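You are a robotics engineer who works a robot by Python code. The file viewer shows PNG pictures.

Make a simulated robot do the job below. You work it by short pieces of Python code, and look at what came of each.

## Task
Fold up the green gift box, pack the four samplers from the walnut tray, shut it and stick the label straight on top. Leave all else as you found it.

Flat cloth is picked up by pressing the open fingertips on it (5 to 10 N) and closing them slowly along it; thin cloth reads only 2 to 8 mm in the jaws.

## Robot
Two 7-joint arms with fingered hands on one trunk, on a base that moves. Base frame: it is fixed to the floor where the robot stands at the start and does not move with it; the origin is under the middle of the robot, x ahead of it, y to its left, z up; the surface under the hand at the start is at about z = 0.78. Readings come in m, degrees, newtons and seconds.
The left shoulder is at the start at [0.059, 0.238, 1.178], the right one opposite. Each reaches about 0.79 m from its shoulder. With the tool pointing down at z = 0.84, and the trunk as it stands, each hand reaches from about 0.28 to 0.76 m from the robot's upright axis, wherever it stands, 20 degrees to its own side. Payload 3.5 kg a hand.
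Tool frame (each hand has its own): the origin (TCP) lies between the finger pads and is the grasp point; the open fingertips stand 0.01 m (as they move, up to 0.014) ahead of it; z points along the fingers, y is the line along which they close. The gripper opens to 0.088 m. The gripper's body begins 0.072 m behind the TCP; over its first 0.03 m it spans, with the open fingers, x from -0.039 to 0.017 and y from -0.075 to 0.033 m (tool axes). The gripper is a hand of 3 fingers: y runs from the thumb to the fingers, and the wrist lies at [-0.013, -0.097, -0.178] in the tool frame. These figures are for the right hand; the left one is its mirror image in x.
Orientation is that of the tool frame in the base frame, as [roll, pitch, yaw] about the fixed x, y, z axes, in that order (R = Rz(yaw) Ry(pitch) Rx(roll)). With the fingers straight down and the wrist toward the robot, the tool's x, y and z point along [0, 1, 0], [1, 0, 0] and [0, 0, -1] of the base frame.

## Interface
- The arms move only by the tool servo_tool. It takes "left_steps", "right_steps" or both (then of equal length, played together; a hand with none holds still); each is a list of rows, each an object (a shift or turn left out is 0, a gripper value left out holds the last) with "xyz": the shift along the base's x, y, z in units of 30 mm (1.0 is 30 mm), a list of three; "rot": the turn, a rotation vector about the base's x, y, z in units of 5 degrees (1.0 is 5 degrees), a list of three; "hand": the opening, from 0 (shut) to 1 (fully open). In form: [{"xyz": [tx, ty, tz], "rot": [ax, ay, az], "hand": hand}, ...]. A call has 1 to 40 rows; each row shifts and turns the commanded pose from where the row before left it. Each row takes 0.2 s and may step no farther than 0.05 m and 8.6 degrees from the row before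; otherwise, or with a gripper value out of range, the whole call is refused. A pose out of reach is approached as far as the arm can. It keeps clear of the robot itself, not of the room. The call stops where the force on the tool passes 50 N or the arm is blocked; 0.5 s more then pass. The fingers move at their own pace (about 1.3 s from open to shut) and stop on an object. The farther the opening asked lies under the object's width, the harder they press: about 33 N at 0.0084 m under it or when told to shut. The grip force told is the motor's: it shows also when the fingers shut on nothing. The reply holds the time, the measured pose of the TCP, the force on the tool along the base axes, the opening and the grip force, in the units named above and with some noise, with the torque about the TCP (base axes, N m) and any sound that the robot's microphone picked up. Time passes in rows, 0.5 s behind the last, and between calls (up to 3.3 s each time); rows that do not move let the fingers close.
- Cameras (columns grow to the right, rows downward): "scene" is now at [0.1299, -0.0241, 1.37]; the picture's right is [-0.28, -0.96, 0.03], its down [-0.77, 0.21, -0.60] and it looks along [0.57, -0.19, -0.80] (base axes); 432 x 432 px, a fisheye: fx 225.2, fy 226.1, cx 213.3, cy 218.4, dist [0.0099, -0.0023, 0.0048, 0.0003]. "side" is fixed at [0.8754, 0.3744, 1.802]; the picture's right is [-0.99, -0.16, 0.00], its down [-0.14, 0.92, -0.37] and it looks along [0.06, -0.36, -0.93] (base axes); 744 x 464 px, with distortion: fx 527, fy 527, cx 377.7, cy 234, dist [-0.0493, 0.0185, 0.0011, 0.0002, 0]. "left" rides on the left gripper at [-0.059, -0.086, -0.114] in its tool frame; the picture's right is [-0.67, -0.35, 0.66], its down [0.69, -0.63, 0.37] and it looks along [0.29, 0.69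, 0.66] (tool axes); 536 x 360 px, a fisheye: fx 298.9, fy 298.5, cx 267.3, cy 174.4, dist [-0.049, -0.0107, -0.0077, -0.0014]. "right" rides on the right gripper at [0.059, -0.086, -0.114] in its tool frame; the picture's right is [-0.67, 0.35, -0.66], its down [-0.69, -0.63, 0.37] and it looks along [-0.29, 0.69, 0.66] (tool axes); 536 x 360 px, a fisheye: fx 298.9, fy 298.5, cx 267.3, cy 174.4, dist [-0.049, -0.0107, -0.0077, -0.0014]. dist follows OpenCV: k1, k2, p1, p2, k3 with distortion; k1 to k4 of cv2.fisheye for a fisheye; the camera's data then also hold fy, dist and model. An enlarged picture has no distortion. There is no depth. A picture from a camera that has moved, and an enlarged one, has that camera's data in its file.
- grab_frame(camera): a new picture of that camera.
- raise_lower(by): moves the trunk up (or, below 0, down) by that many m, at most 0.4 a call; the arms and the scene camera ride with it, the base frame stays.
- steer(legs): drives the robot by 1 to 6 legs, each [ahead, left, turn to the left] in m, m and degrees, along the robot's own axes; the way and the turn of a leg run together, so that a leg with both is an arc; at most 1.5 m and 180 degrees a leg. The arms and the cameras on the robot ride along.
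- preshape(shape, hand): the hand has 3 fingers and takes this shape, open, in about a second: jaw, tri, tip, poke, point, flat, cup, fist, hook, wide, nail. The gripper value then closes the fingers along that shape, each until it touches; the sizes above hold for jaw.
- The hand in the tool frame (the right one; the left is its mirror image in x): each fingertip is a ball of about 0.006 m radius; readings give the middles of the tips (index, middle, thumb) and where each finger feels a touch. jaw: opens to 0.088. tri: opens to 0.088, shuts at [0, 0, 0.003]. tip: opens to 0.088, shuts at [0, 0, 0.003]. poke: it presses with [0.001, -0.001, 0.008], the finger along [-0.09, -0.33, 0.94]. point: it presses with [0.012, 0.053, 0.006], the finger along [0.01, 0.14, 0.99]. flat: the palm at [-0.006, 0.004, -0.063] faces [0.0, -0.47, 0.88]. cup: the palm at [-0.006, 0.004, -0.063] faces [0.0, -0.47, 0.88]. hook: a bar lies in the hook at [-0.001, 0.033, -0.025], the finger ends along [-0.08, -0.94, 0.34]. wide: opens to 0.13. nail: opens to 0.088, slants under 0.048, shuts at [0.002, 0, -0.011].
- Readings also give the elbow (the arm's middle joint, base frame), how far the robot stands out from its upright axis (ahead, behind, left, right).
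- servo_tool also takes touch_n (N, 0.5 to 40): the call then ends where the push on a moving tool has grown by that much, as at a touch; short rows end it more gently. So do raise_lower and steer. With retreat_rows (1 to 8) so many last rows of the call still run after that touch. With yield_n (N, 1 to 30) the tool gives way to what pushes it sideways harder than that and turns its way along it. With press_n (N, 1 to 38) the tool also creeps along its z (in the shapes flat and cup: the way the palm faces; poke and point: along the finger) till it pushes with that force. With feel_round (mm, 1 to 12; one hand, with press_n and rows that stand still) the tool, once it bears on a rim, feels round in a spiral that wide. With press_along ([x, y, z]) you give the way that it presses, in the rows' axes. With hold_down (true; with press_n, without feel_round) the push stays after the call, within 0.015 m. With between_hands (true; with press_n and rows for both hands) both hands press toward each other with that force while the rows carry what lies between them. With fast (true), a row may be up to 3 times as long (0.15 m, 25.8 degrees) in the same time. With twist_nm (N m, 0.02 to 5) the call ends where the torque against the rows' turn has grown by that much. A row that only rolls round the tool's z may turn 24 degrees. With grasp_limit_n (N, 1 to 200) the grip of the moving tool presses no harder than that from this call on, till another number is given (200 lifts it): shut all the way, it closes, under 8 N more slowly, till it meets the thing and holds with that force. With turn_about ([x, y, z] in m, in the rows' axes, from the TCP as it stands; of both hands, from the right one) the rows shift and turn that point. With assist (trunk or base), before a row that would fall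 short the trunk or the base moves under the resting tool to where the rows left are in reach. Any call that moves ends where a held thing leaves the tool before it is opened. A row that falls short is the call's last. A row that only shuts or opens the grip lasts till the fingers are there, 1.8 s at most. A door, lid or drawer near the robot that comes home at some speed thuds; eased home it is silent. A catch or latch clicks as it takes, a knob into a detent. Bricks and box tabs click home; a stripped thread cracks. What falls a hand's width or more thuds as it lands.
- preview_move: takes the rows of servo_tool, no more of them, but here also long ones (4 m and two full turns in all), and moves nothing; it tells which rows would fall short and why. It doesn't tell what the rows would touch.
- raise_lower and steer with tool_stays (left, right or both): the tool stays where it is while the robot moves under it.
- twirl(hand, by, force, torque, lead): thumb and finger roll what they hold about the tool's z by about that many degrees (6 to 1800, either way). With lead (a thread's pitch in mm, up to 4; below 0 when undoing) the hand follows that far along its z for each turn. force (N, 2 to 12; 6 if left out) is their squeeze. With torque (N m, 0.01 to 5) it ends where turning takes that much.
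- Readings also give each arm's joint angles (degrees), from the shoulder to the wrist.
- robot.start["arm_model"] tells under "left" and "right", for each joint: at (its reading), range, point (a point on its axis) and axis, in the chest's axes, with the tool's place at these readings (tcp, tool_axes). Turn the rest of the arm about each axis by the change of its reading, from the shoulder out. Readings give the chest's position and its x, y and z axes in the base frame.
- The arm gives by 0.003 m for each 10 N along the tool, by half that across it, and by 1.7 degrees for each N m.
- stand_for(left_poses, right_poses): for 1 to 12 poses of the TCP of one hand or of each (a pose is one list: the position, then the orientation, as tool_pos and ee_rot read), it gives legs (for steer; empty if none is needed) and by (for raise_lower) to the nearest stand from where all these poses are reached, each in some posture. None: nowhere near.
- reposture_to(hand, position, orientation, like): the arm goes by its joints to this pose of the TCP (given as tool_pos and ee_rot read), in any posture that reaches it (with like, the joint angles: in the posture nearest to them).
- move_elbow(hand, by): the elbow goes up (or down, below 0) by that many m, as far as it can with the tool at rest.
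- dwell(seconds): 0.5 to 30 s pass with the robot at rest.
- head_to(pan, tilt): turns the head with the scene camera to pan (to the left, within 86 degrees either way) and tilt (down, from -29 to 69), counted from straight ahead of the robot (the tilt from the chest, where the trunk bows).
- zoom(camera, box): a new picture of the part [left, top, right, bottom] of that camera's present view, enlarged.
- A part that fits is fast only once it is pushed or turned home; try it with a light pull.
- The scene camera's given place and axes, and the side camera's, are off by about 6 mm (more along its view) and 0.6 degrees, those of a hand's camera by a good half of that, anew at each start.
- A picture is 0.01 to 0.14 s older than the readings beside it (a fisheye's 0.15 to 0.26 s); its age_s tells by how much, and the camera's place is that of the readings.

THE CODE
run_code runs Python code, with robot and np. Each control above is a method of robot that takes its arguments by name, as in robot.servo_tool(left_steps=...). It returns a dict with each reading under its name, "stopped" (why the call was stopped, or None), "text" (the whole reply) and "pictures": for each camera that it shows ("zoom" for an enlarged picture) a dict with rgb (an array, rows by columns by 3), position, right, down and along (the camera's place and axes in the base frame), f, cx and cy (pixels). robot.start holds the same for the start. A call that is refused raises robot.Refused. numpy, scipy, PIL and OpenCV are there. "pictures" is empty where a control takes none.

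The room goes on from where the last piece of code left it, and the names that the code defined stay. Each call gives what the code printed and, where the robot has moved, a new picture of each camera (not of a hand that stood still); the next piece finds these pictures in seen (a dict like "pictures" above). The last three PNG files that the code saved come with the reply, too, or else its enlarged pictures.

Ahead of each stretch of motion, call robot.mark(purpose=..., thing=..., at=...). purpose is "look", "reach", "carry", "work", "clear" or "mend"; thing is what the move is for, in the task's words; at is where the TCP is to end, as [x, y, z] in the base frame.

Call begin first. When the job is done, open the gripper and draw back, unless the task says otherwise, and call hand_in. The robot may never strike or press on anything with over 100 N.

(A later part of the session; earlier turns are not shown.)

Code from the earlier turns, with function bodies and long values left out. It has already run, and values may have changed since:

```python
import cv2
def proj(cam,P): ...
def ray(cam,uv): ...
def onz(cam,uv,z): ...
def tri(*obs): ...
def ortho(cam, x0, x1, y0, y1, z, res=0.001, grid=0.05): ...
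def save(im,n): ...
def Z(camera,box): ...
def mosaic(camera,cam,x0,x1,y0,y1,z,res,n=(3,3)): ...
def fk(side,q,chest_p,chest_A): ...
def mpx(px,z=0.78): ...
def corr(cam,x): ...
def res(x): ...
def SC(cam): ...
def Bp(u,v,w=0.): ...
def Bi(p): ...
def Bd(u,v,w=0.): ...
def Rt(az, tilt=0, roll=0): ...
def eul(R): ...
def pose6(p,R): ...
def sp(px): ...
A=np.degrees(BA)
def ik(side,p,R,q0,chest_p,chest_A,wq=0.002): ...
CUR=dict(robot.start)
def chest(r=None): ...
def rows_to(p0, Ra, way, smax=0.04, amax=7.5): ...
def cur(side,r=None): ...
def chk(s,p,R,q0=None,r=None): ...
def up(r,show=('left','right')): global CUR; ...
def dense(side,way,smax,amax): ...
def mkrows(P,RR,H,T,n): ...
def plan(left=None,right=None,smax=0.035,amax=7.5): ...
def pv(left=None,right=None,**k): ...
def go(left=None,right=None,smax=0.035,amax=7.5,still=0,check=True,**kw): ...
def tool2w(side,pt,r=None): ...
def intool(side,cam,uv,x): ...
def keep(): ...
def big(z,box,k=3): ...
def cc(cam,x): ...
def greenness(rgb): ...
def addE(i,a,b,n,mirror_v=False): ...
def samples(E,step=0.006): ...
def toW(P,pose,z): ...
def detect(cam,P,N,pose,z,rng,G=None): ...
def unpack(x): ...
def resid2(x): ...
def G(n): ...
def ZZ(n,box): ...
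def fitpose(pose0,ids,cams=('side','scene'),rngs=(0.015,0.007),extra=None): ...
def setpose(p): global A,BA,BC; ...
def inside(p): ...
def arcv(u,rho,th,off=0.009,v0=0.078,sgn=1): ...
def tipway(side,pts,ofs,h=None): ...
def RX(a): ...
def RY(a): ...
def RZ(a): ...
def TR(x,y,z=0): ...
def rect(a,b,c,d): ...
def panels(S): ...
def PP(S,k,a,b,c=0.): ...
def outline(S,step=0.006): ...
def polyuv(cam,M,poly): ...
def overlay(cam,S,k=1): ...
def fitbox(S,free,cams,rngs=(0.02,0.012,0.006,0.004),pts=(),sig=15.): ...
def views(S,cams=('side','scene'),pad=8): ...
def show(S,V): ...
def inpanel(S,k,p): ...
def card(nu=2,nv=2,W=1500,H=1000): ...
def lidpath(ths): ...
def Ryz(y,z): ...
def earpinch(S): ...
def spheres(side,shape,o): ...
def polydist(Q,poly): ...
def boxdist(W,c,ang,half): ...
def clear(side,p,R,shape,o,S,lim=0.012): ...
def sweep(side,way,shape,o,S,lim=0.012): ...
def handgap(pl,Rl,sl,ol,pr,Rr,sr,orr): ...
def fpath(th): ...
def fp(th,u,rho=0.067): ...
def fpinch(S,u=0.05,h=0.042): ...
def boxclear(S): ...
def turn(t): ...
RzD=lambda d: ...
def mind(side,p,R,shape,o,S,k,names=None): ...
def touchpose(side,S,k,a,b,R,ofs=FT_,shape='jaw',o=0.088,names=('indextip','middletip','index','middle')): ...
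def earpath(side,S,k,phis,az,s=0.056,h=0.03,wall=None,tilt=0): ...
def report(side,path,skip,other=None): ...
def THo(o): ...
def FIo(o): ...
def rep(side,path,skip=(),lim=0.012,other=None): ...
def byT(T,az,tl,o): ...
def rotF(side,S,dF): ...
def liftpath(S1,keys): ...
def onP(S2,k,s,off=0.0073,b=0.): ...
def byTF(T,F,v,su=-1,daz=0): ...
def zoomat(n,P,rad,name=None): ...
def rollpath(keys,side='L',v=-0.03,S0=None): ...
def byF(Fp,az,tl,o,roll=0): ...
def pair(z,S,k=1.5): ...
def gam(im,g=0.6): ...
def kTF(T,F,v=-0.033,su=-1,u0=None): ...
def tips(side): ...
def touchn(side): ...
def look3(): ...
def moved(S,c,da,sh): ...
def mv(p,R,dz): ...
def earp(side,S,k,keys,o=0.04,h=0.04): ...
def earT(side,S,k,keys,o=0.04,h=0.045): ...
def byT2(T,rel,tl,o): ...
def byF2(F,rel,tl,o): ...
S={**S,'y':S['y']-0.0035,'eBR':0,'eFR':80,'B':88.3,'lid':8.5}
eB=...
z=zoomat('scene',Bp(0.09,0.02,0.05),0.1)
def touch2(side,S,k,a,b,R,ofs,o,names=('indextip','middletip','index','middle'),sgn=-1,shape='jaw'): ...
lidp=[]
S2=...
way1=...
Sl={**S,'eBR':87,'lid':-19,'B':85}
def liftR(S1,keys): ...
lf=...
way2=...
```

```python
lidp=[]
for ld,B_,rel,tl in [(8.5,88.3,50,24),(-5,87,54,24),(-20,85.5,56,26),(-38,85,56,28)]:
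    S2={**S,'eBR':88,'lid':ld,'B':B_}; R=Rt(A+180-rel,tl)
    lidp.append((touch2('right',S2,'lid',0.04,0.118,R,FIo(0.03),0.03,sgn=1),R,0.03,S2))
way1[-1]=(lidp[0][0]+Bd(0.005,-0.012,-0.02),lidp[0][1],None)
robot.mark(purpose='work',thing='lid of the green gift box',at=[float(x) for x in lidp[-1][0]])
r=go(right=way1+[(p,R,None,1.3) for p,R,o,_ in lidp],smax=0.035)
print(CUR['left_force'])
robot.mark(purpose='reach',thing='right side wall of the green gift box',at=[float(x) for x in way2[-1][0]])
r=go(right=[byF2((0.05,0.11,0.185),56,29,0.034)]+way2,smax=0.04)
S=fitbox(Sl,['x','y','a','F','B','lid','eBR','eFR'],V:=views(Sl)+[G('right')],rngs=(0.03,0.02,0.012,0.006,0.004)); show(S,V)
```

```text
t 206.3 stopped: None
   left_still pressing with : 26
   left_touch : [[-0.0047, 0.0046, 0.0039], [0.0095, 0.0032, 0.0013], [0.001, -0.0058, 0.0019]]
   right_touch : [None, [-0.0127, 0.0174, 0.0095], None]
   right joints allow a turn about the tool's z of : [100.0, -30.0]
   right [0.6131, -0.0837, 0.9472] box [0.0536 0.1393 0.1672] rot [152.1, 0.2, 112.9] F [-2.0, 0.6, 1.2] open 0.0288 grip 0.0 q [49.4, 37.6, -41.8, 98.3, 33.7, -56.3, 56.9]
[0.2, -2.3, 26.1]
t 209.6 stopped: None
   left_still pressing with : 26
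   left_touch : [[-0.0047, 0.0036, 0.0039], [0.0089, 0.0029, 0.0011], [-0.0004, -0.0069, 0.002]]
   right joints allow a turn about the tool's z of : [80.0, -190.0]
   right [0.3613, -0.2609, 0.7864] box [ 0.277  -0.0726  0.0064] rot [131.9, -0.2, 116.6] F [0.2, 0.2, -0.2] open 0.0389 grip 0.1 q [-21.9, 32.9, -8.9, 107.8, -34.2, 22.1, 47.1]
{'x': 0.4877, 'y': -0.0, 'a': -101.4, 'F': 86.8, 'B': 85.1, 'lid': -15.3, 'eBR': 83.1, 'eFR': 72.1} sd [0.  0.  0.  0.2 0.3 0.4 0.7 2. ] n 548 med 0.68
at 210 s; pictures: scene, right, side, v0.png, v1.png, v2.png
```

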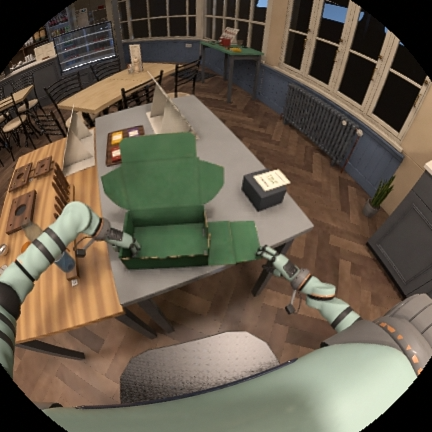

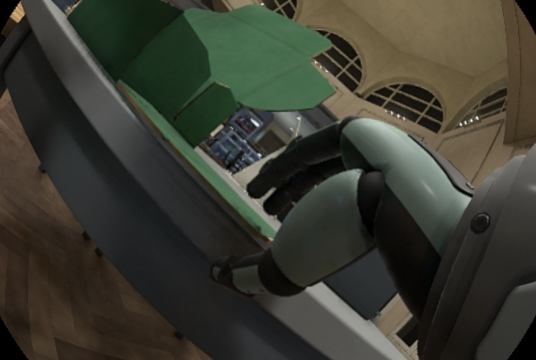

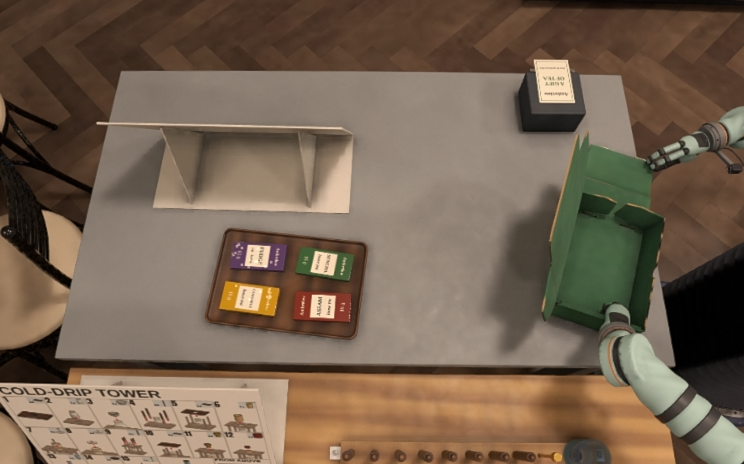

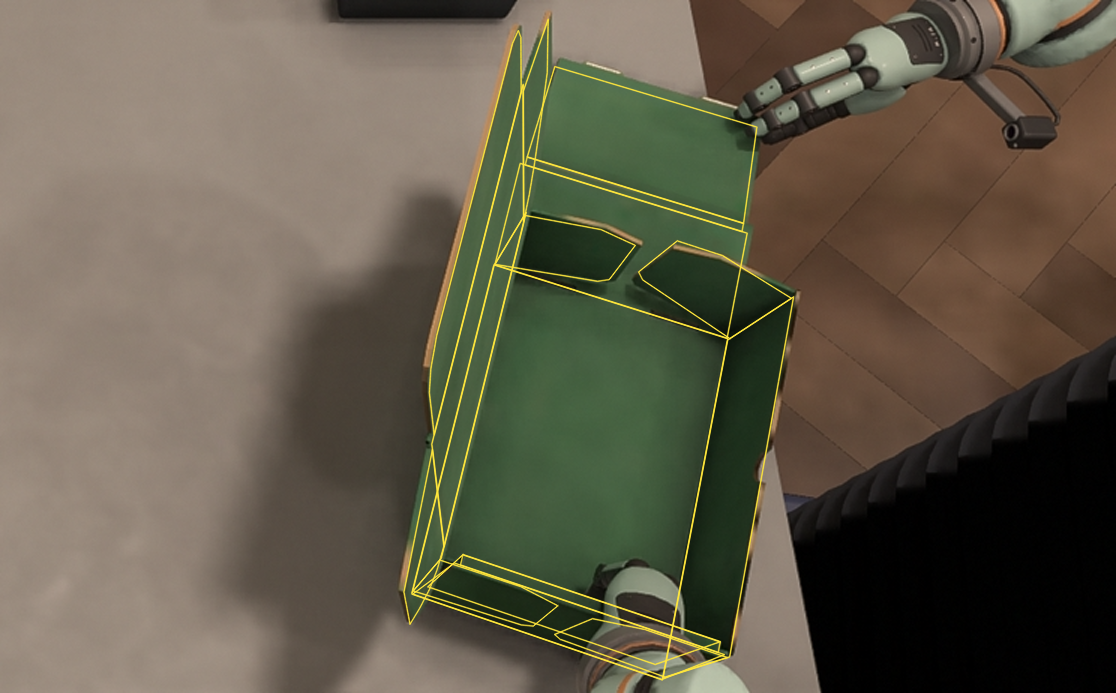

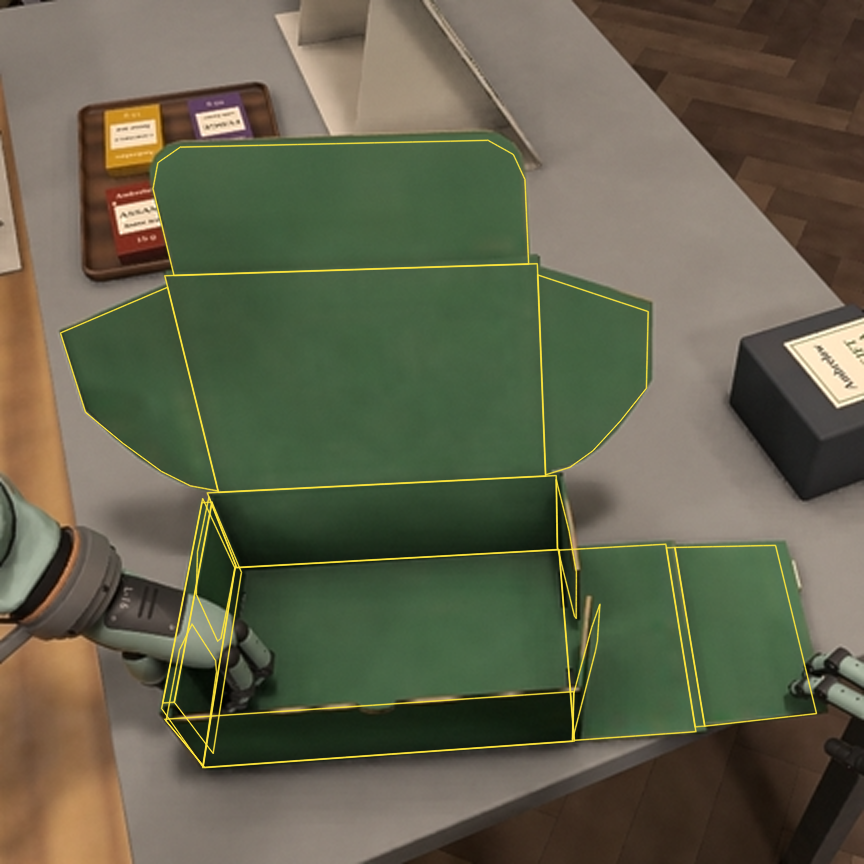

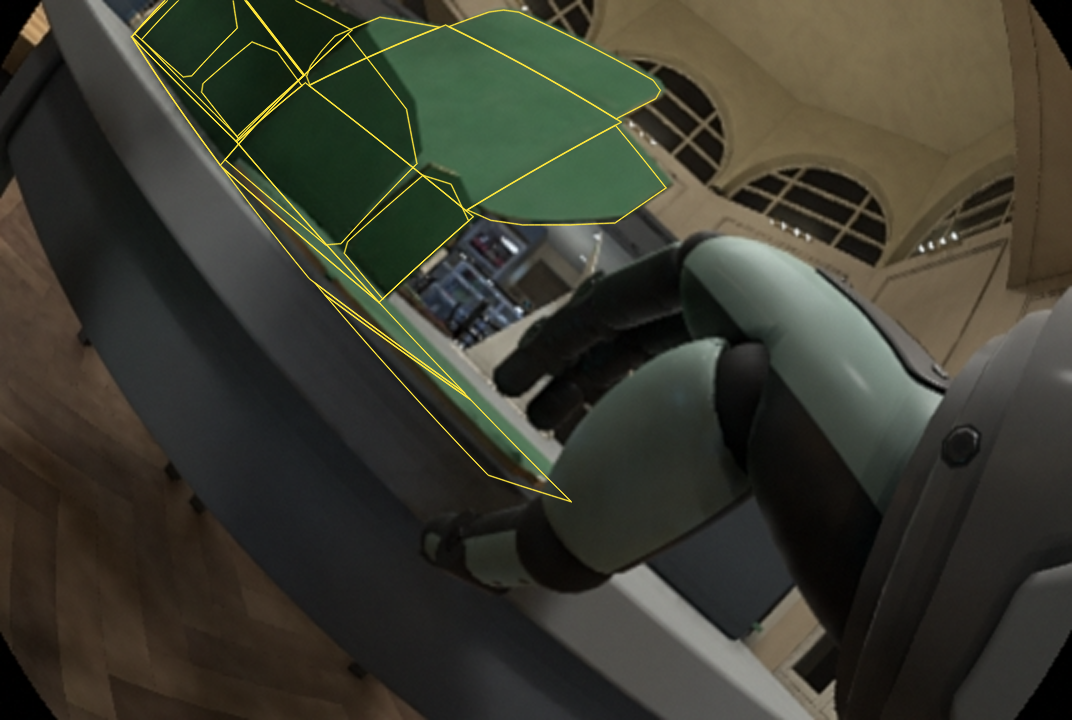

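```python
S={**S,'y':S['y']-0.004,'eFR':80,'eBR':84}; setpose([S['x'],S['y'],np.radians(S['a'])])
lf=liftR(S,[(0,0,52,48,0.058,-0.059,0.04),(12,10,50,47,0.059,-0.058,0.04),(25,14,44,45,0.060,-0.056,0.04),(40,15,34,42,0.061,-0.055,0.04),(55,16,22,40,0.062,-0.052,0.04),(68,18,12,38,0.062,-0.05,0.04),(79,19,5,37,0.062,-0.048,0.036),(87,25,0,36,0.062,-0.046,0.032)])
rep('right',lf,skip=[('thumbtip','iR')])
way=[(lf[0][0]-[0,0,0.002],lf[0][1],None,1.5)]+[(p,R,o/0.088,1.5) for p,R,o,_ in lf[1:]]
pv(right=way,smax=0.025); print(tips('right'))
```

```text
T [ 0.264 -0.059 -0.015] F [ 0.242 -0.031  0.023] o 0.04 ik 0.0 [-16.  32. -12. 105. -34.  18.  49.] {'thumb/iR': 0, 'thumbtip/table': 4} 0.31
T [ 0.263 -0.058  0.031] F [ 0.24  -0.03   0.068] o 0.04 ik 0.0 [-15.  42. -14. 114. -29.   9.  57.] {'thumb/iR': 0} 0.309
T [ 0.25  -0.056  0.07 ] F [ 0.223 -0.03   0.106] o 0.04 ik 0.0 [-10.  55. -18. 121. -24.   3.  64.] {'thumb/iR': 1} 0.298
T [ 0.227 -0.055  0.103] F [ 0.195 -0.033  0.137] o 0.04 ik 0.0 [  1.  68. -27. 123. -19.   3.  70.] {'thumb/iR': 7} 0.28
T [ 0.197 -0.052  0.129] F [ 0.159 -0.037  0.161] o 0.04 ik 0.0 [ 19.  75. -40. 122. -20.  10.  75.] {} 0.253
T [ 0.164 -0.05   0.143] F [ 0.123 -0.041  0.175] o 0.04 ik 0.0 [ 37.  76. -54. 120. -25.  16.  81.] {} 0.225
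T [ 0.134 -0.048  0.149] F [ 0.096 -0.045  0.177] o 0.036 ik 0.0 [ 47.  72. -62. 116. -30.  21.  84.] {} 0.202
T [ 0.107 -0.046  0.149] F [ 0.071 -0.046  0.174] o 0.032 ik 0.0 [ 54.  68. -67. 112. -33.  25.  86.] {} 0.177
every row is in reach
right fingertips at the last pose, as now bent (base frame): [[0.423, -0.059, 0.953], [0.437, -0.061, 0.952], [0.42, -0.101, 0.922]]
[[ 0.2614 -0.0613  0.0239]
 [ 0.2709 -0.0518  0.0231]
 [ 0.2856 -0.0854 -0.0147]]
at 210 s; pictures: scene, side
```

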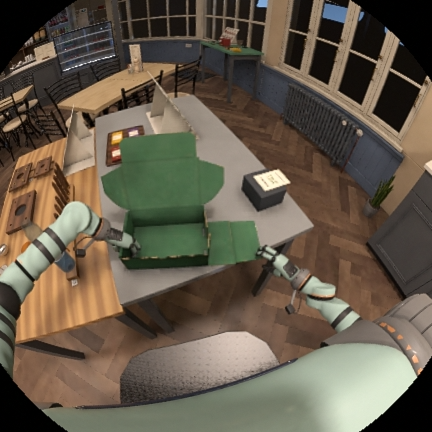

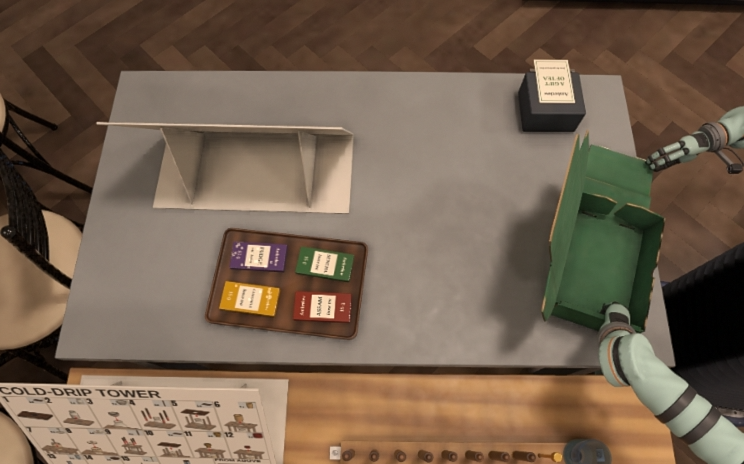

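```python
lf=liftR(S,[(0,0,52,48,0.060,-0.060,0.04),(12,10,50,47,0.059,-0.058,0.04),(25,14,44,45,0.060,-0.056,0.04),(40,15,34,42,0.061,-0.055,0.04),(55,16,22,40,0.062,-0.052,0.04)])
way=[(lf[0][0]-[0,0,0.002],lf[0][1],None,1.5)]+[(p,R,None,1.5) for p,R,o,_ in lf[1:]]
robot.mark(purpose='work',thing='right side wall of the green gift box',at=[float(x) for x in way[-1][0]])
r=go(right=way,smax=0.025)
print(CUR['left_force'],tips('right'),touchn('right'))
S2=lf[-1][3]
S=fitbox(S2,['x','y','a','F','B','lid','oR','iR'],V:=views(S2)+[G('right')]); show(S,V)
```

```text
t 211.9 stopped: None
   left_still pressing with : 26
   left_touch : [[-0.0062, 0.0037, 0.0053], [0.0083, 0.0017, 0.0011], [-0.0003, -0.0071, 0.0022]]
   right_touch : [None, None, [0.0018, -0.0217, 0.0028]]
   right joints allow a turn about the tool's z of : [130.0, -230.0]
   right [0.4078, -0.1696, 0.9227] box [ 0.1781 -0.0457  0.1427] rot [140.2, 0.2, 146.4] F [-0.3, -0.1, -0.6] open 0.0393 grip 0.1 q [18.8, 75.5, -40.8, 123.3, -17.7, 8.2, 73.3]
[0.2, -1.0, 26.8] [[ 0.1566 -0.0422  0.1572]
 [ 0.1602 -0.0293  0.1564]
 [ 0.1962 -0.0528  0.1237]] [None, None, (array([ 0.1912, -0.0529,  0.1267]), array([-0.005 , -0.0001,  0.0029]))]
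{'x': 0.4886, 'y': 0.0013, 'a': -100.3, 'F': 86.7, 'B': 83.6, 'lid': -13.1, 'oR': 52.8, 'iR': 6.9} sd [0.  0.  0.1 0.2 0.3 0.4 0.2 0.6] n 528 med 0.85
at 212 s; pictures: scene, right, side, v0.png, v1.png, v2.png
```

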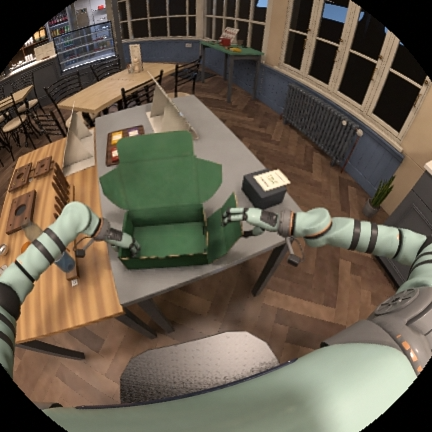

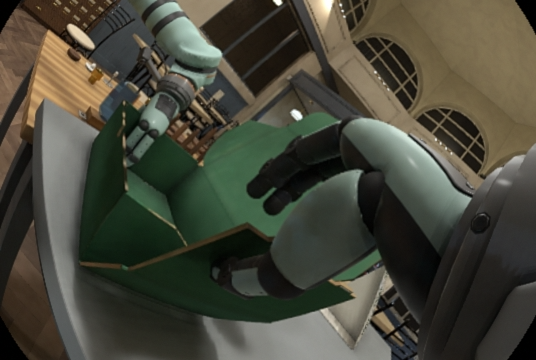

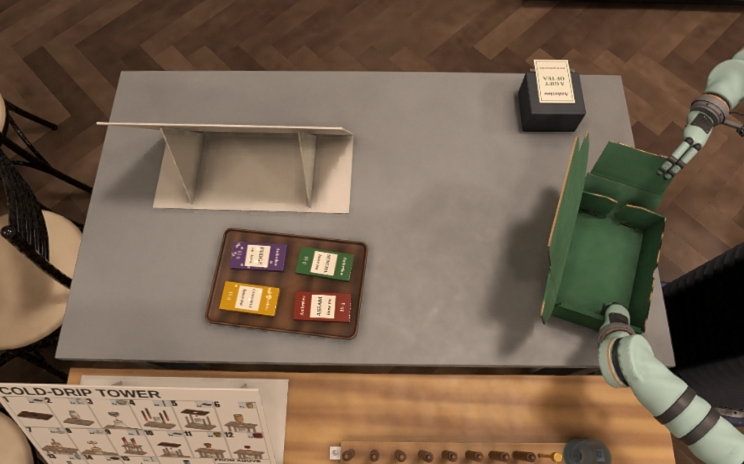

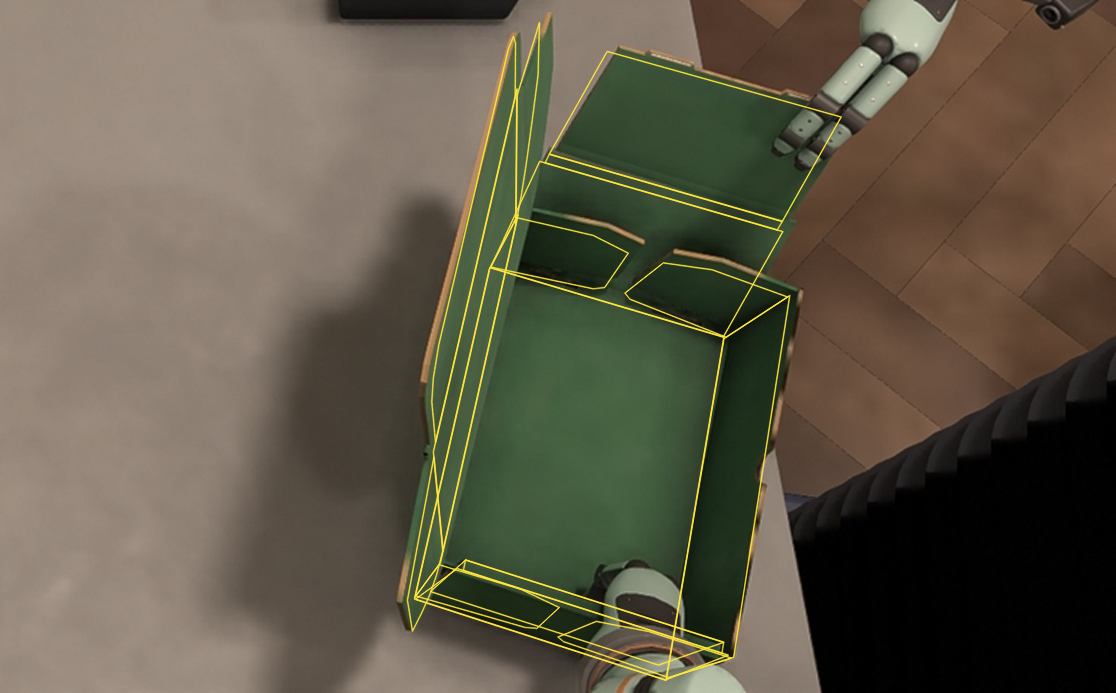

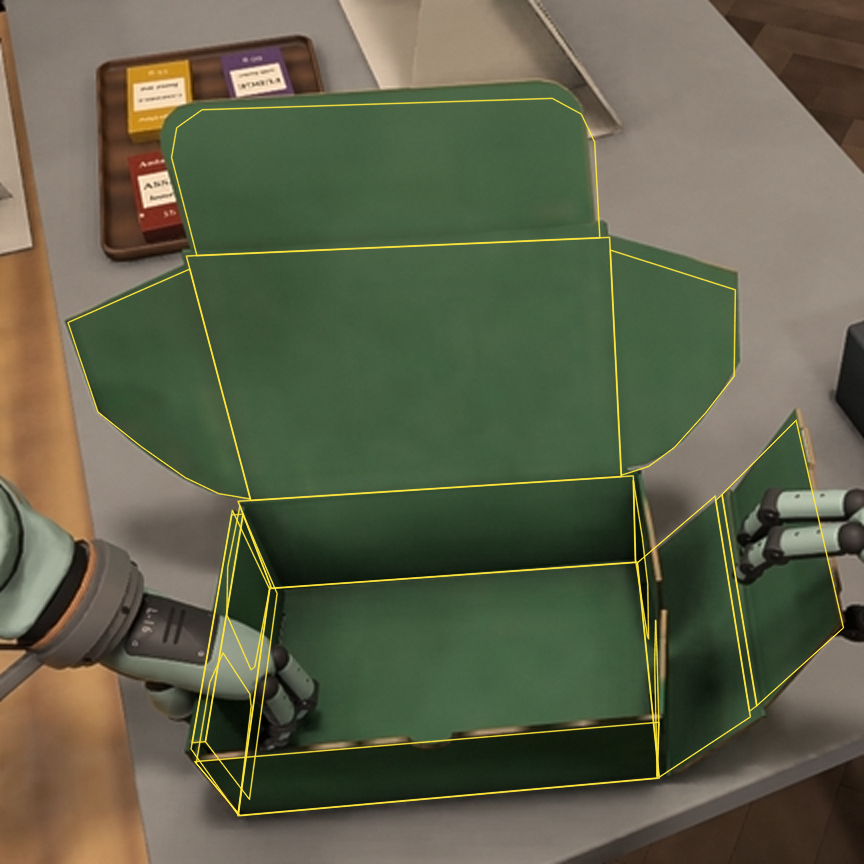

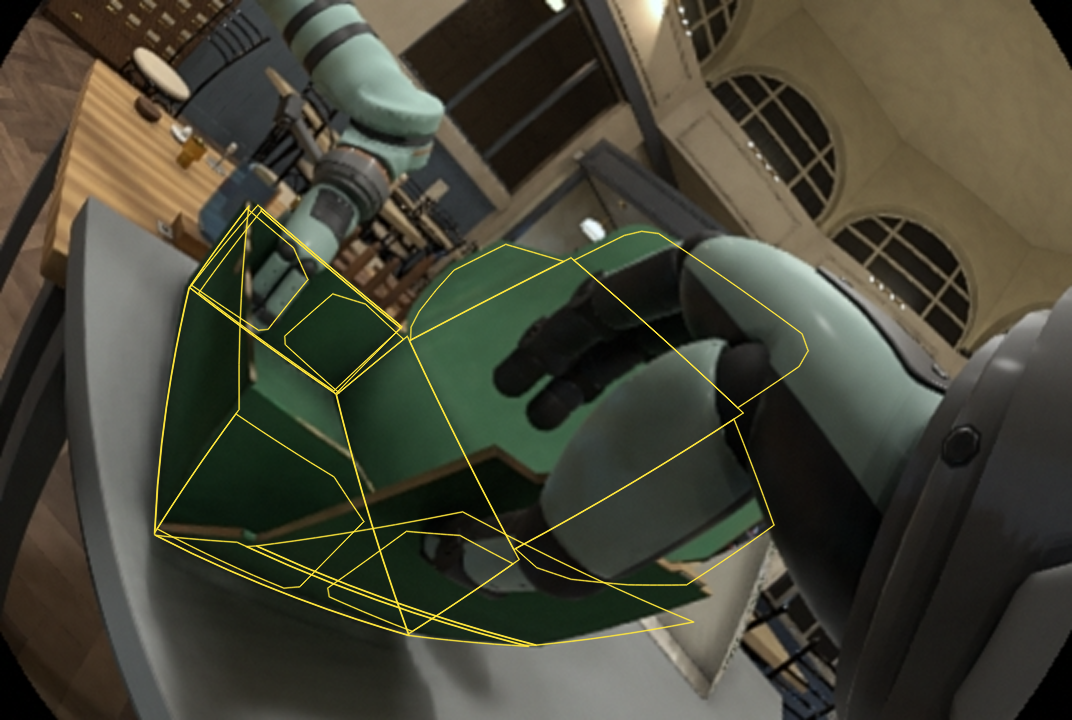

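```python
S2={**S2,'ry':-3,'z':0.006,'oR':50}
S=fitbox(S2,['x','y','a','z','rx','ry','F','B','lid','oR','iR'],V,rngs=(0.02,0.012,0.008,0.006,0.004)); show(S,V)
```

```text
{'x': 0.4869, 'y': -0.0005, 'a': -101.0, 'z': 0.0048, 'rx': 0.7, 'ry': -2.0, 'F': 88.8, 'B': 84.1, 'lid': -15.3, 'oR': 48.1, 'iR': 17.0} sd [0.  0.  0.  0.  0.1 0.1 0.2 0.2 0.3 0.2 0.5] n 681 med 0.66
at 212 s; pictures: v0.png, v1.png, v2.png
```

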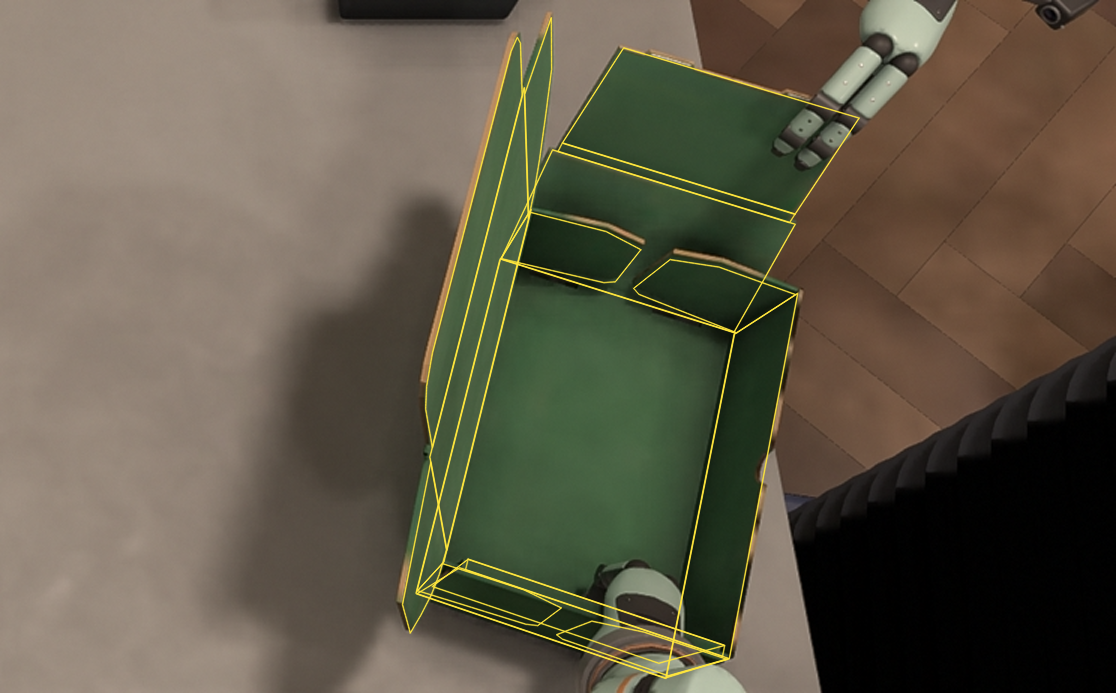

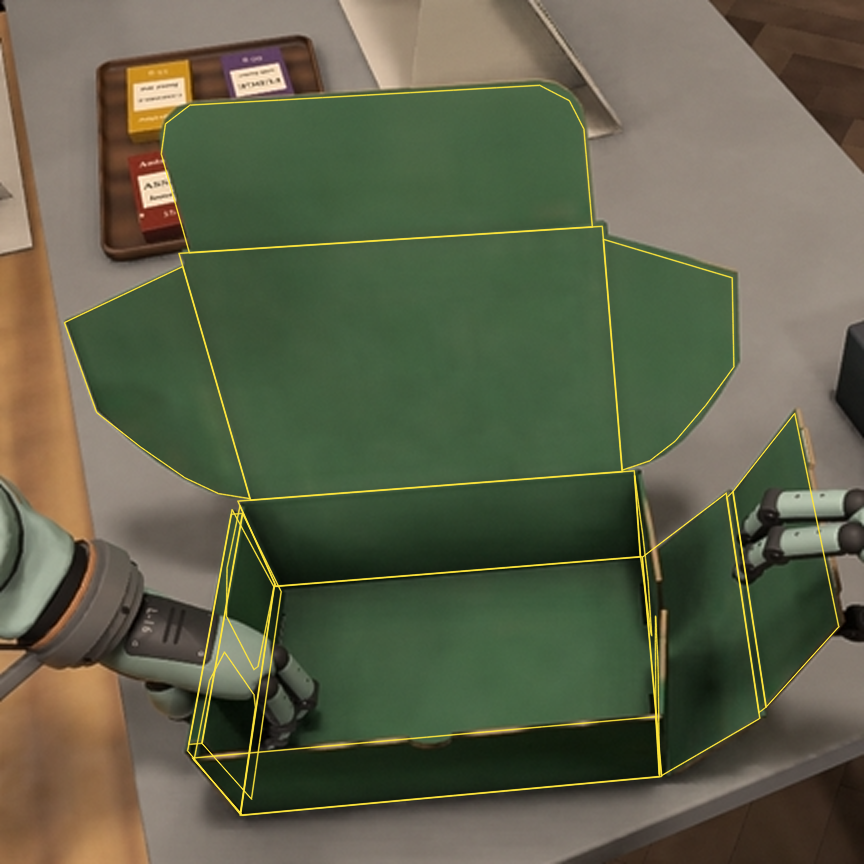

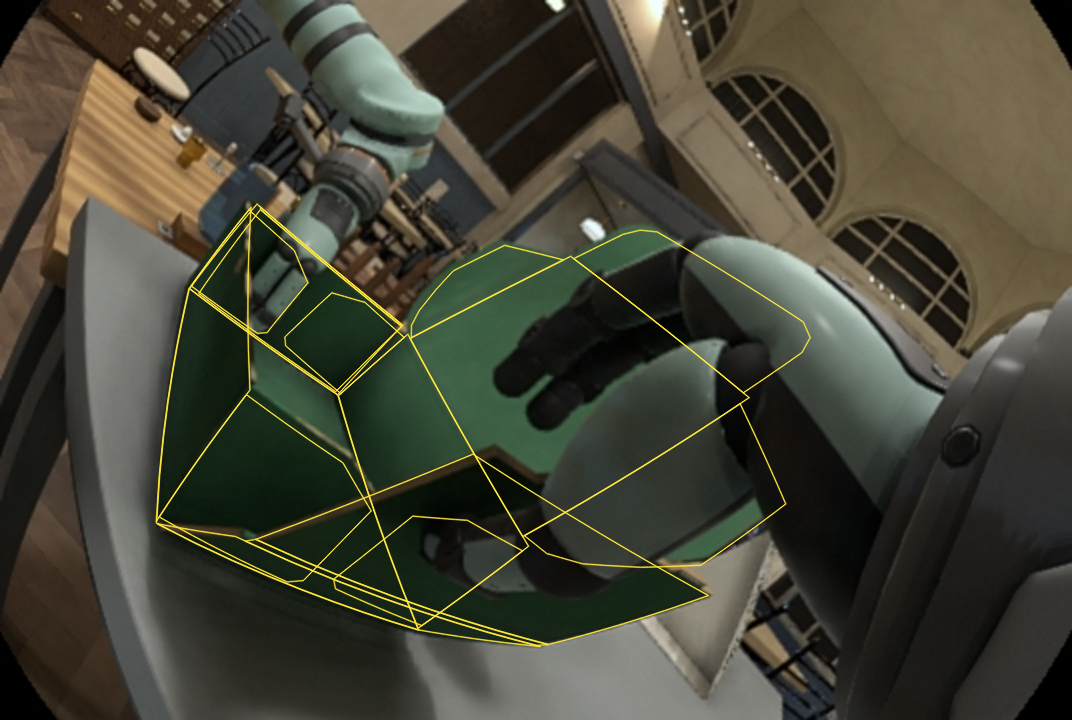

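```python
S={**S,'x':0.4872,'y':-0.0035,'a':-101.3,'z':0,'rx':0,'ry':0,'F':87,'B':85,'eFR':88,'eBR':88}; setpose([S['x'],S['y'],np.radians(S['a'])])
ph2=liftR(S,[(68,18,12,38,0.062,-0.05,0.04),(79,19,5,37,0.062,-0.048,0.036),(87,25,0,36,0.062,-0.045,0.032),(89,40,0,35,0.062,-0.041,0.026),(89,55,0,34,0.060,-0.037,0.018),(89,66,0,30,0.052,-0.033,0.012)])
ph3=[]
for ps,Tk,sF,v in [(71,('iR',0.038,0.0075),0.061,-0.03),(75,('iR',0.016,0.0095),0.058,-0.028),(78,('sR',0.003,0.0105),0.054,-0.026),(81,('oR',0.078,0.0105),0.05,-0.025),(86,('oR',0.070,0.0078),0.047,-0.025)]:
    S2={**S,'oR':89.5,'iR':ps}; ph3.append((*byTF(onP(S2,*Tk),onP(S2,'iR',sF),v,1),S2))
rep('right',ph2+ph3,skip=[(a,'iR') for a in('thumbtip','indextip','middletip')])
way=[(p,R,o/0.088,n) for (p,R,o,_),n in zip(ph2+ph3,[1.5,1.5,1.5,1.5,1.5,1.5,2,2.5,3,2,2])]
robot.mark(purpose='work',thing='right side wall of the green gift box',at=[float(x) for x in way[-1][0]])
r=go(right=way,smax=0.025,still=2)
print(CUR['left_force'],tips('right'),touchn('right'))
S2=ph3[-1][3]
S=fitbox(S2,['x','y','a','F','B','lid','oR'],V:=views(S2)+[G('right')]); save(overlay(V[1],S,2),'v1.png')
z1=zoomat('right',Bp(0.11,-0.06,0.08),0.04); z2=zoomat('side',Bp(0.09,0.0,0.08),0.08)
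save(gam(pair(z1,S,1.3)),'a1.png'); save(gam(pair(z2,S,1)),'a2.png')
```

```text
T [ 0.164 -0.05   0.143] F [ 0.123 -0.041  0.175] o 0.04 ik 0.0 [ 38.  76. -56. 120. -23.  15.  80.] {} 0.225
T [ 0.134 -0.048  0.149] F [ 0.096 -0.045  0.177] o 0.036 ik 0.0 [ 48.  72. -63. 116. -27.  21.  83.] {} 0.202
T [ 0.107 -0.045  0.149] F [ 0.071 -0.045  0.174] o 0.032 ik 0.0 [ 55.  68. -68. 112. -31.  24.  84.] {} 0.178
T [ 0.086 -0.041  0.142] F [ 0.054 -0.041  0.162] o 0.026 ik 0.0 [ 58.  64. -72. 109. -32.  22.  87.] {} 0.158
T [ 0.074 -0.037  0.13 ] F [ 0.048 -0.037  0.146] o 0.018 ik 0.0 [ 59.  62. -74. 107. -32.  21.  87.] {} 0.145
T [ 0.073 -0.033  0.117] F [ 0.052 -0.033  0.128] o 0.012 ik 0.0 [ 64.  61. -79. 105. -34.  20.  90.] {} 0.143
T [ 0.083 -0.03   0.107] F [ 0.06  -0.03   0.114] o 0.011 ik 0.0 [ 80.  60. -98. 106. -36.  15. 102.] {} 0.145
T [ 0.103 -0.028  0.101] F [ 0.062 -0.028  0.109] o 0.03 ik 0.0 [  90.   59. -108.  106.  -37.   14.  108.] {'thumbtip/sR': 11} 0.145
T [ 0.126 -0.026  0.091] F [ 0.064 -0.026  0.105] o 0.051 ik 0.0 [  85.   61. -104.  106.  -37.   16.  104.] {'thumbtip/eFR': 11, 'thumbtip/oR': 3, 'thumbtip/sR': 2} 0.149
T [ 0.13  -0.025  0.079] F [ 0.067 -0.025  0.102] o 0.055 ik 0.0 [ 72.  63. -91. 104. -35.  20.  92.] {'thumbtip/eFR': 5, 'thumbtip/oR': 2, 'thumbtip/sR': 2} 0.151
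T [ 0.127 -0.025  0.071] F [ 0.069 -0.025  0.097] o 0.052 ik 0.0 [ 64.  62. -84. 102. -33.  23.  85.] {'thumbtip/eFR': -1, 'thumbtip/oR': -1, 'thumbtip/sR': 5} 0.151
t 217.0 stopped: None
   left_mean force : [-0.1, -0.58, 26.24]
   left_still pressing with : 26
   left_touch : [[-0.0043, 0.0031, 0.0034], [0.0089, 0.002, 0.0014], [-0.0001, -0.0071, 0.0016]]
   right_mean force : [-0.44, -3.21, 3.77]
   right_touch : [[0.0081, 0.0279, 0.0099], [-0.0078, 0.0279, 0.01], [0.0001, -0.0231, 0.0056]]
   right joints allow a turn about the tool's z of : [120.0, -240.0]
   right [0.4437, -0.0972, 0.868] box [ 0.1004 -0.0243  0.088 ] rot [155.2, 0.1, 168.7] F [-1.4, -2.7, 3.7] open 0.0422 grip 2.0 q [63.0, 63.4, -82.7, 103.1, -35.5, 22.8, 87.3]
[-0.3, -0.2, 27.0] [[ 0.0762 -0.0291  0.0966]
 [ 0.0738 -0.0154  0.0961]
 [ 0.1245 -0.0236  0.074 ]] [(array([ 0.0709, -0.0324,  0.0907]), array([-0.0052, -0.0033, -0.0058])), (array([ 0.0709, -0.0165,  0.0906]), array([-0.003 , -0.0011, -0.0055])), (array([ 0.119 , -0.0244,  0.0732]), array([-0.0054, -0.0008, -0.0008]))]
{'x': 0.4874, 'y': -0.0002, 'a': -101.3, 'F': 88.4, 'B': 85.0, 'lid': -15.4, 'oR': 86.6} sd [0.  0.  0.  0.1 0.2 0.3 0.1] n 662 med 0.62
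at 217 s; pictures: scene, right, side, v1.png, a1.png, a2.png
```

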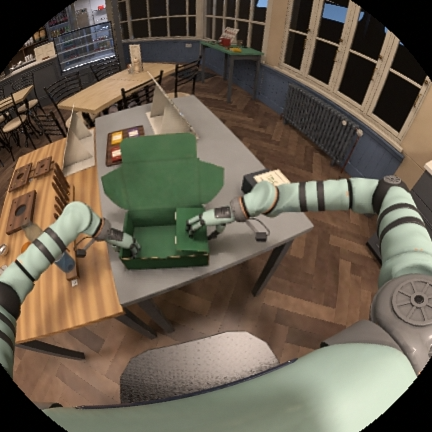

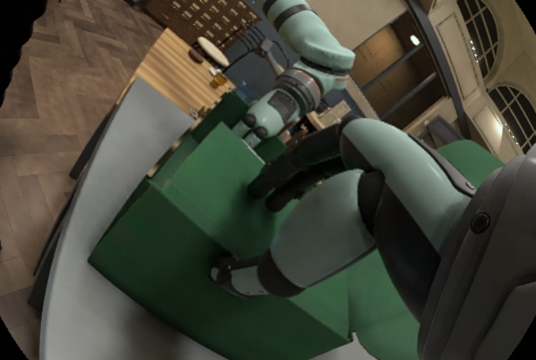

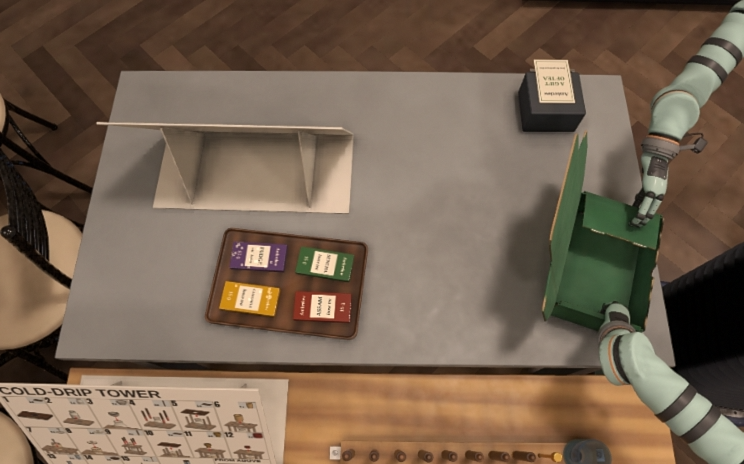

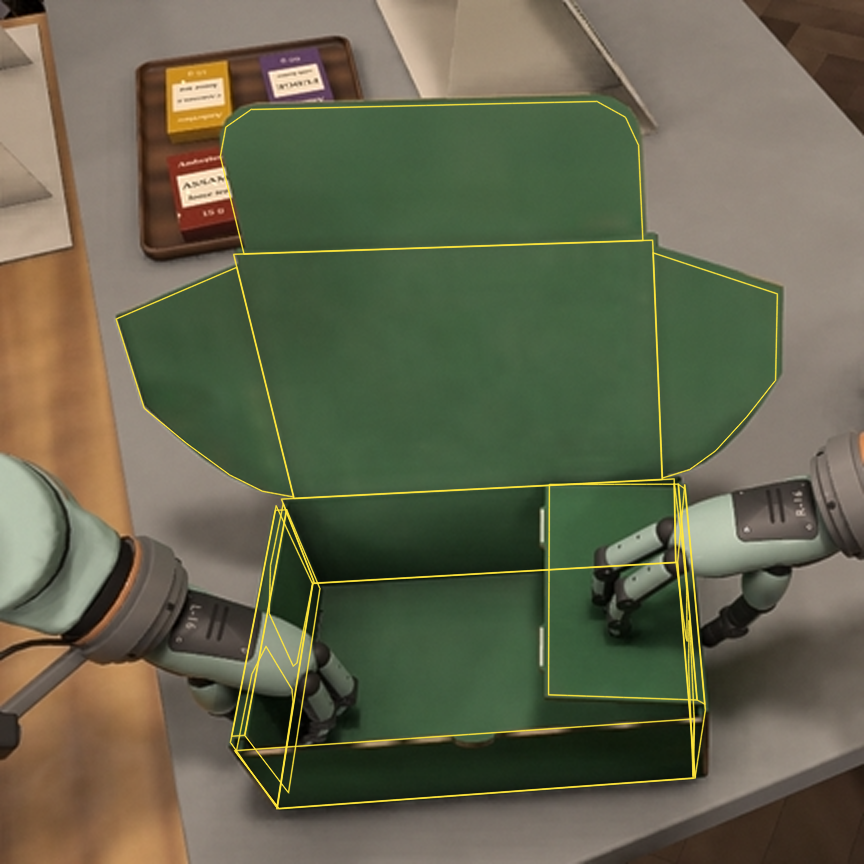

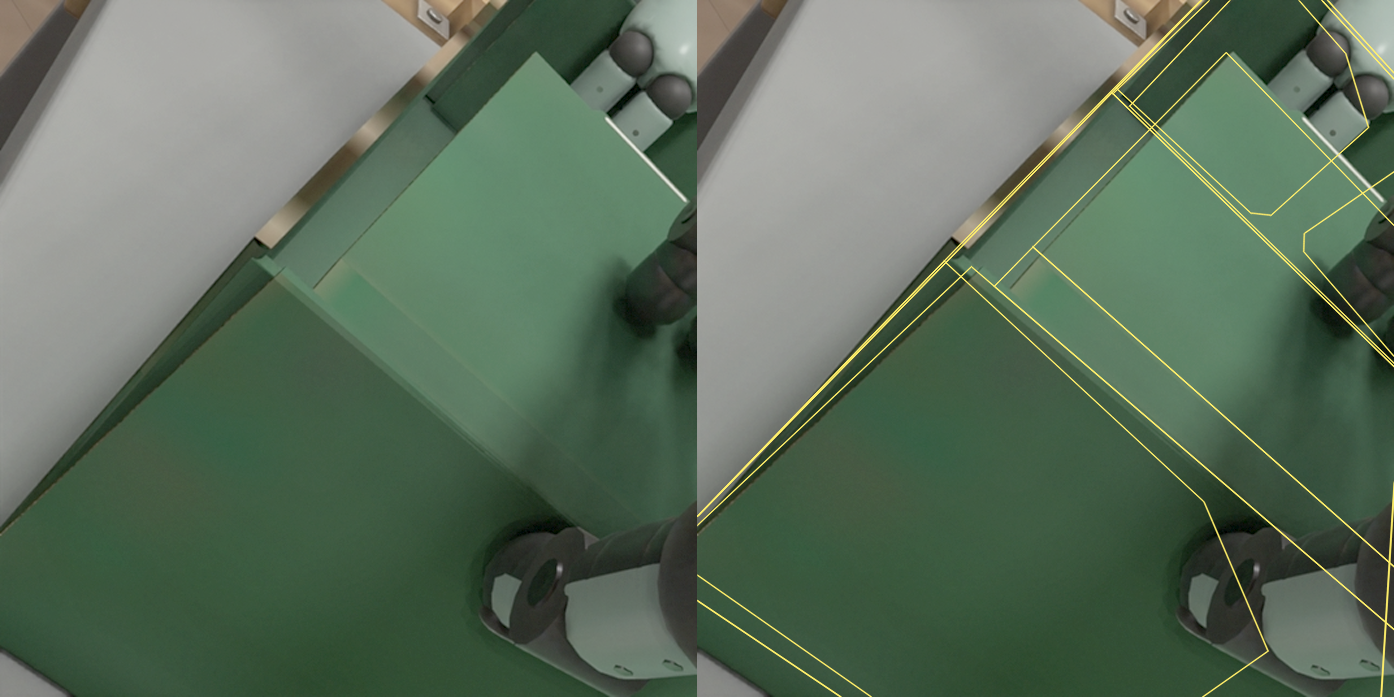

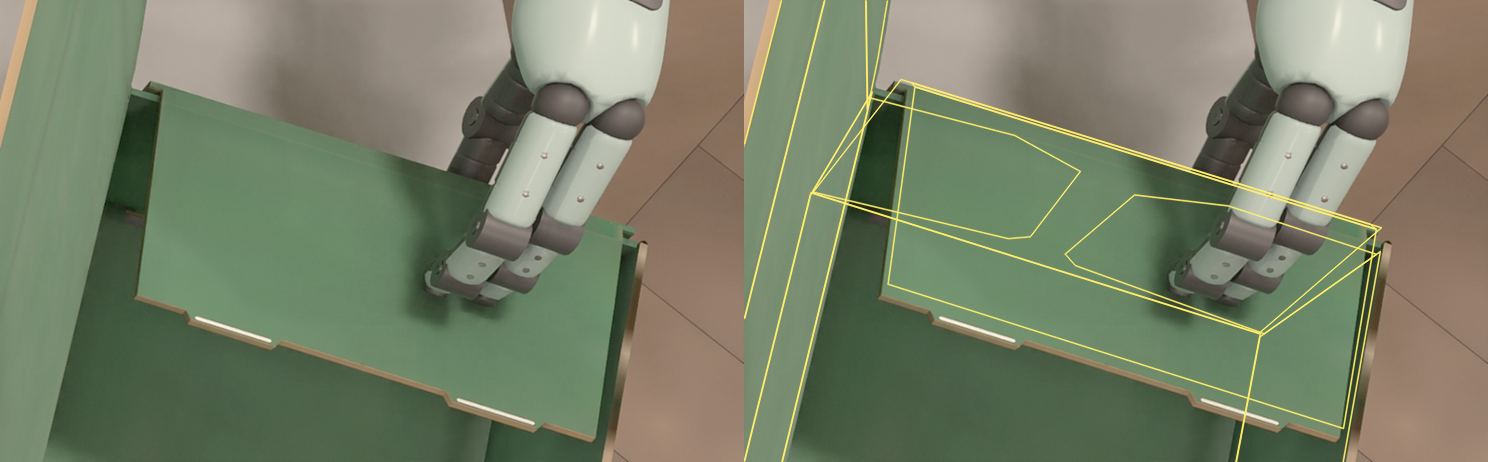

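```python
setpose([0.4872,-0.0035,np.radians(-101.3)]); S={**S,'x':0.4872,'y':-0.0035,'a':-101.3,'oR':90}
roll=[]
for ps,hT,sF in [(98,0.072,0.040),(110,0.070,0.042),(122,0.067,0.046),(134,0.063,0.046),(144,0.058,0.045),(153,0.052,0.045),(162,0.046,0.046),(170,0.040,0.047)]:
    S2={**S,'iR':ps}; roll.append((*byTF((0.1252,hT),onP(S2,'iR',sF,0.0068),-0.025,1),S2))
rep('right',roll,skip=[(a,'iR') for a in('thumbtip','indextip','middletip')]+[('thumbtip','oR'),('thumbtip','eFR')])
print([round(np.degrees(np.arcsin(R[2,1])),1) for p,R,o,_ in roll])
```

```text
T [ 0.125 -0.025  0.072] F [ 0.073 -0.025  0.087] o 0.042 ik 0.0 [ 77.  61. -98. 103. -38.  18.  99.] {'thumb/oR': 11, 'thumb/sR': 11, 'thumbtip/sR': 3} 0.152
T [ 0.125 -0.025  0.07 ] F [ 0.072 -0.025  0.077] o 0.042 ik 0.0 [  90.   57. -113.  103.  -38.   13.  109.] {'thumb/oR': 9, 'thumb/sR': 9, 'thumbtip/sR': 3} 0.145
T [ 0.125 -0.025  0.067] F [ 0.071 -0.025  0.066] o 0.043 ik 0.0 [ 101.   49. -125.  102.  -36.   11.  117.] {'thumb/eFR': 11, 'thumb/oR': 5, 'thumb/sR': 5, 'thumbtip/sR': 2, 'thumb/iR': 10} 0.136
T [ 0.125 -0.025  0.063] F [ 0.075 -0.025  0.057] o 0.039 ik 0.0 [ 107.   43. -131.  101.  -35.   11.  122.] {'thumb/eFR': 7, 'thumb/oR': 3, 'thumb/sR': 3, 'thumbtip/sR': 3, 'thumb/iR': 8} 0.133
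T [ 0.125 -0.025  0.058] F [ 0.081 -0.025  0.051] o 0.033 ik 0.0 [ 107.   41. -133.  100.  -35.   11.  123.] {'thumb/eFR': 4, 'thumb/oR': 2, 'thumb/sR': 2, 'thumbtip/sR': 2, 'thumb/iR': 9} 0.135
T [ 0.125 -0.025  0.052] F [ 0.086 -0.025  0.046] o 0.028 ik 0.0 [ 106.   41. -133.  100.  -35.   10.  122.] {'thumb/eFR': 1, 'thumb/oR': 2, 'thumb/sR': 4, 'thumbtip/sR': 5, 'index/iR': 11, 'middle/iR': 11, 'thumb/iR': 10} 0.137
T [ 0.125 -0.025  0.046] F [ 0.092 -0.025  0.04 ] o 0.022 ik 0.0 [ 105.   41. -133.  100.  -35.   10.  122.] {'thumb/eFR': 1, 'thumb/oR': 2, 'thumb/sR': 5, 'thumbtip/sR': 9, 'index/iR': 10, 'middle/iR': 10, 'thumb/iR': 11} 0.14
T [ 0.125 -0.025  0.04 ] F [ 0.098 -0.025  0.037] o 0.016 ik 0.0 [ 102.   44. -130.  100.  -36.   10.  119.] {'thumb/eFR': 2, 'thumb/oR': 3, 'palm/sR': 10, 'thumb/sR': 9, 'palm/iR': 10, 'index/iR': 7, 'middle/iR': 7} 0.145
[np.float64(16.4), np.float64(8.0), np.float64(-0.7), np.float64(-6.5), np.float64(-8.4), np.float64(-8.3), np.float64(-8.2), np.float64(-5.6)]
at 217 s; pictures: none, as the robot has not moved
```

```python
roll=[]
for ps,tl,sF in [(98,19,0.040),(110,13,0.042),(122,8,0.045),(134,5,0.044),(144,4,0.043),(153,3,0.042),(162,3,0.043),(170,2,0.044)]:
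    S2={**S,'iR':ps}; F=onP(S2,'iR',sF,0.0068); T=(0.1252,F[1]-(0.1252-F[0])*np.tan(np.radians(tl))); roll.append((*byTF(T,F,-0.025,1),S2))
print([round(o,4) for p,R,o,_ in roll])
way=[(p,R,(None if i<3 else o/0.088),1.5) for i,(p,R,o,_) in enumerate(roll)]
robot.mark(purpose='work',thing='right side wall of the green gift box',at=[float(x) for x in way[-1][0]])
r=go(right=way,smax=0.025,still=2)
print(CUR['left_force'],tips('right'),touchn('right'))
S2=roll[-1][3]
S=fitbox(S2,['x','y','a','F','B','lid','oR'],V:=views(S2)+[G('right')]); save(overlay(V[1],S,2),'v1.png')
z1=zoomat('right',Bp(0.115,-0.07,0.08),0.03); z2=zoomat('scene',Bp(0.11,0.0,0.05),0.07)
save(gam(np.hstack([cv2.resize(z1['rgb'],(640,640)),cv2.resize(z2['rgb'],(640,640),interpolation=cv2.INTER_CUBIC)])),'a1.png')
```

```text
[np.float64(0.0429), np.float64(0.0429), np.float64(0.0424), np.float64(0.0369), np.float64(0.0315), np.float64(0.0259), np.float64(0.0206), np.float64(0.0152)]
t 220.3 stopped: None
   left_mean force : [-0.39, -1.91, 25.95]
   left_still pressing with : 26
   left_touch : [[-0.0048, 0.0025, 0.0027], [0.009, 0.0017, 0.0007], [0.0004, -0.0066, 0.0013]]
   right_mean force : [-1.05, 0.2, 5.56]
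   right_touch : [[0.0045, 0.011, 0.0032], [-0.009, 0.0115, 0.0032], [0.0006, -0.0099, 0.0018]]
   right joints allow a turn about the tool's z of : [110.0, -270.0]
   right [0.4409, -0.106, 0.8231] box [ 0.1096 -0.0253  0.0431] rot [177.8, -0.4, 168.5] F [-1.9, -0.7, 6.1] open 0.0206 grip 15.8 q [93.0, 52.2, -119.9, 101.6, -39.5, 10.4, 113.7]
[0.0, -1.8, 26.5] [[ 0.0961 -0.0302  0.0405]
 [ 0.0944 -0.0164  0.0414]
 [ 0.1231 -0.0261  0.0402]] [(array([ 0.0985, -0.0298,  0.0404]), array([ 0.0024,  0.0004, -0.0001])), (array([ 0.098 , -0.0163,  0.0403]), array([ 0.0036,  0.0001, -0.0011])), (array([ 0.1194, -0.026 ,  0.0409]), array([-0.0037,  0.0001,  0.0007]))]
{'x': 0.4879, 'y': -0.0006, 'a': -101.3, 'F': 88.4, 'B': 86.3, 'lid': -16.4, 'oR': 86.7} sd [0.  0.  0.  0.2 0.2 0.2 0.2] n 634 med 0.95
at 220 s; pictures: scene, right, side, v1.png, a1.png
```

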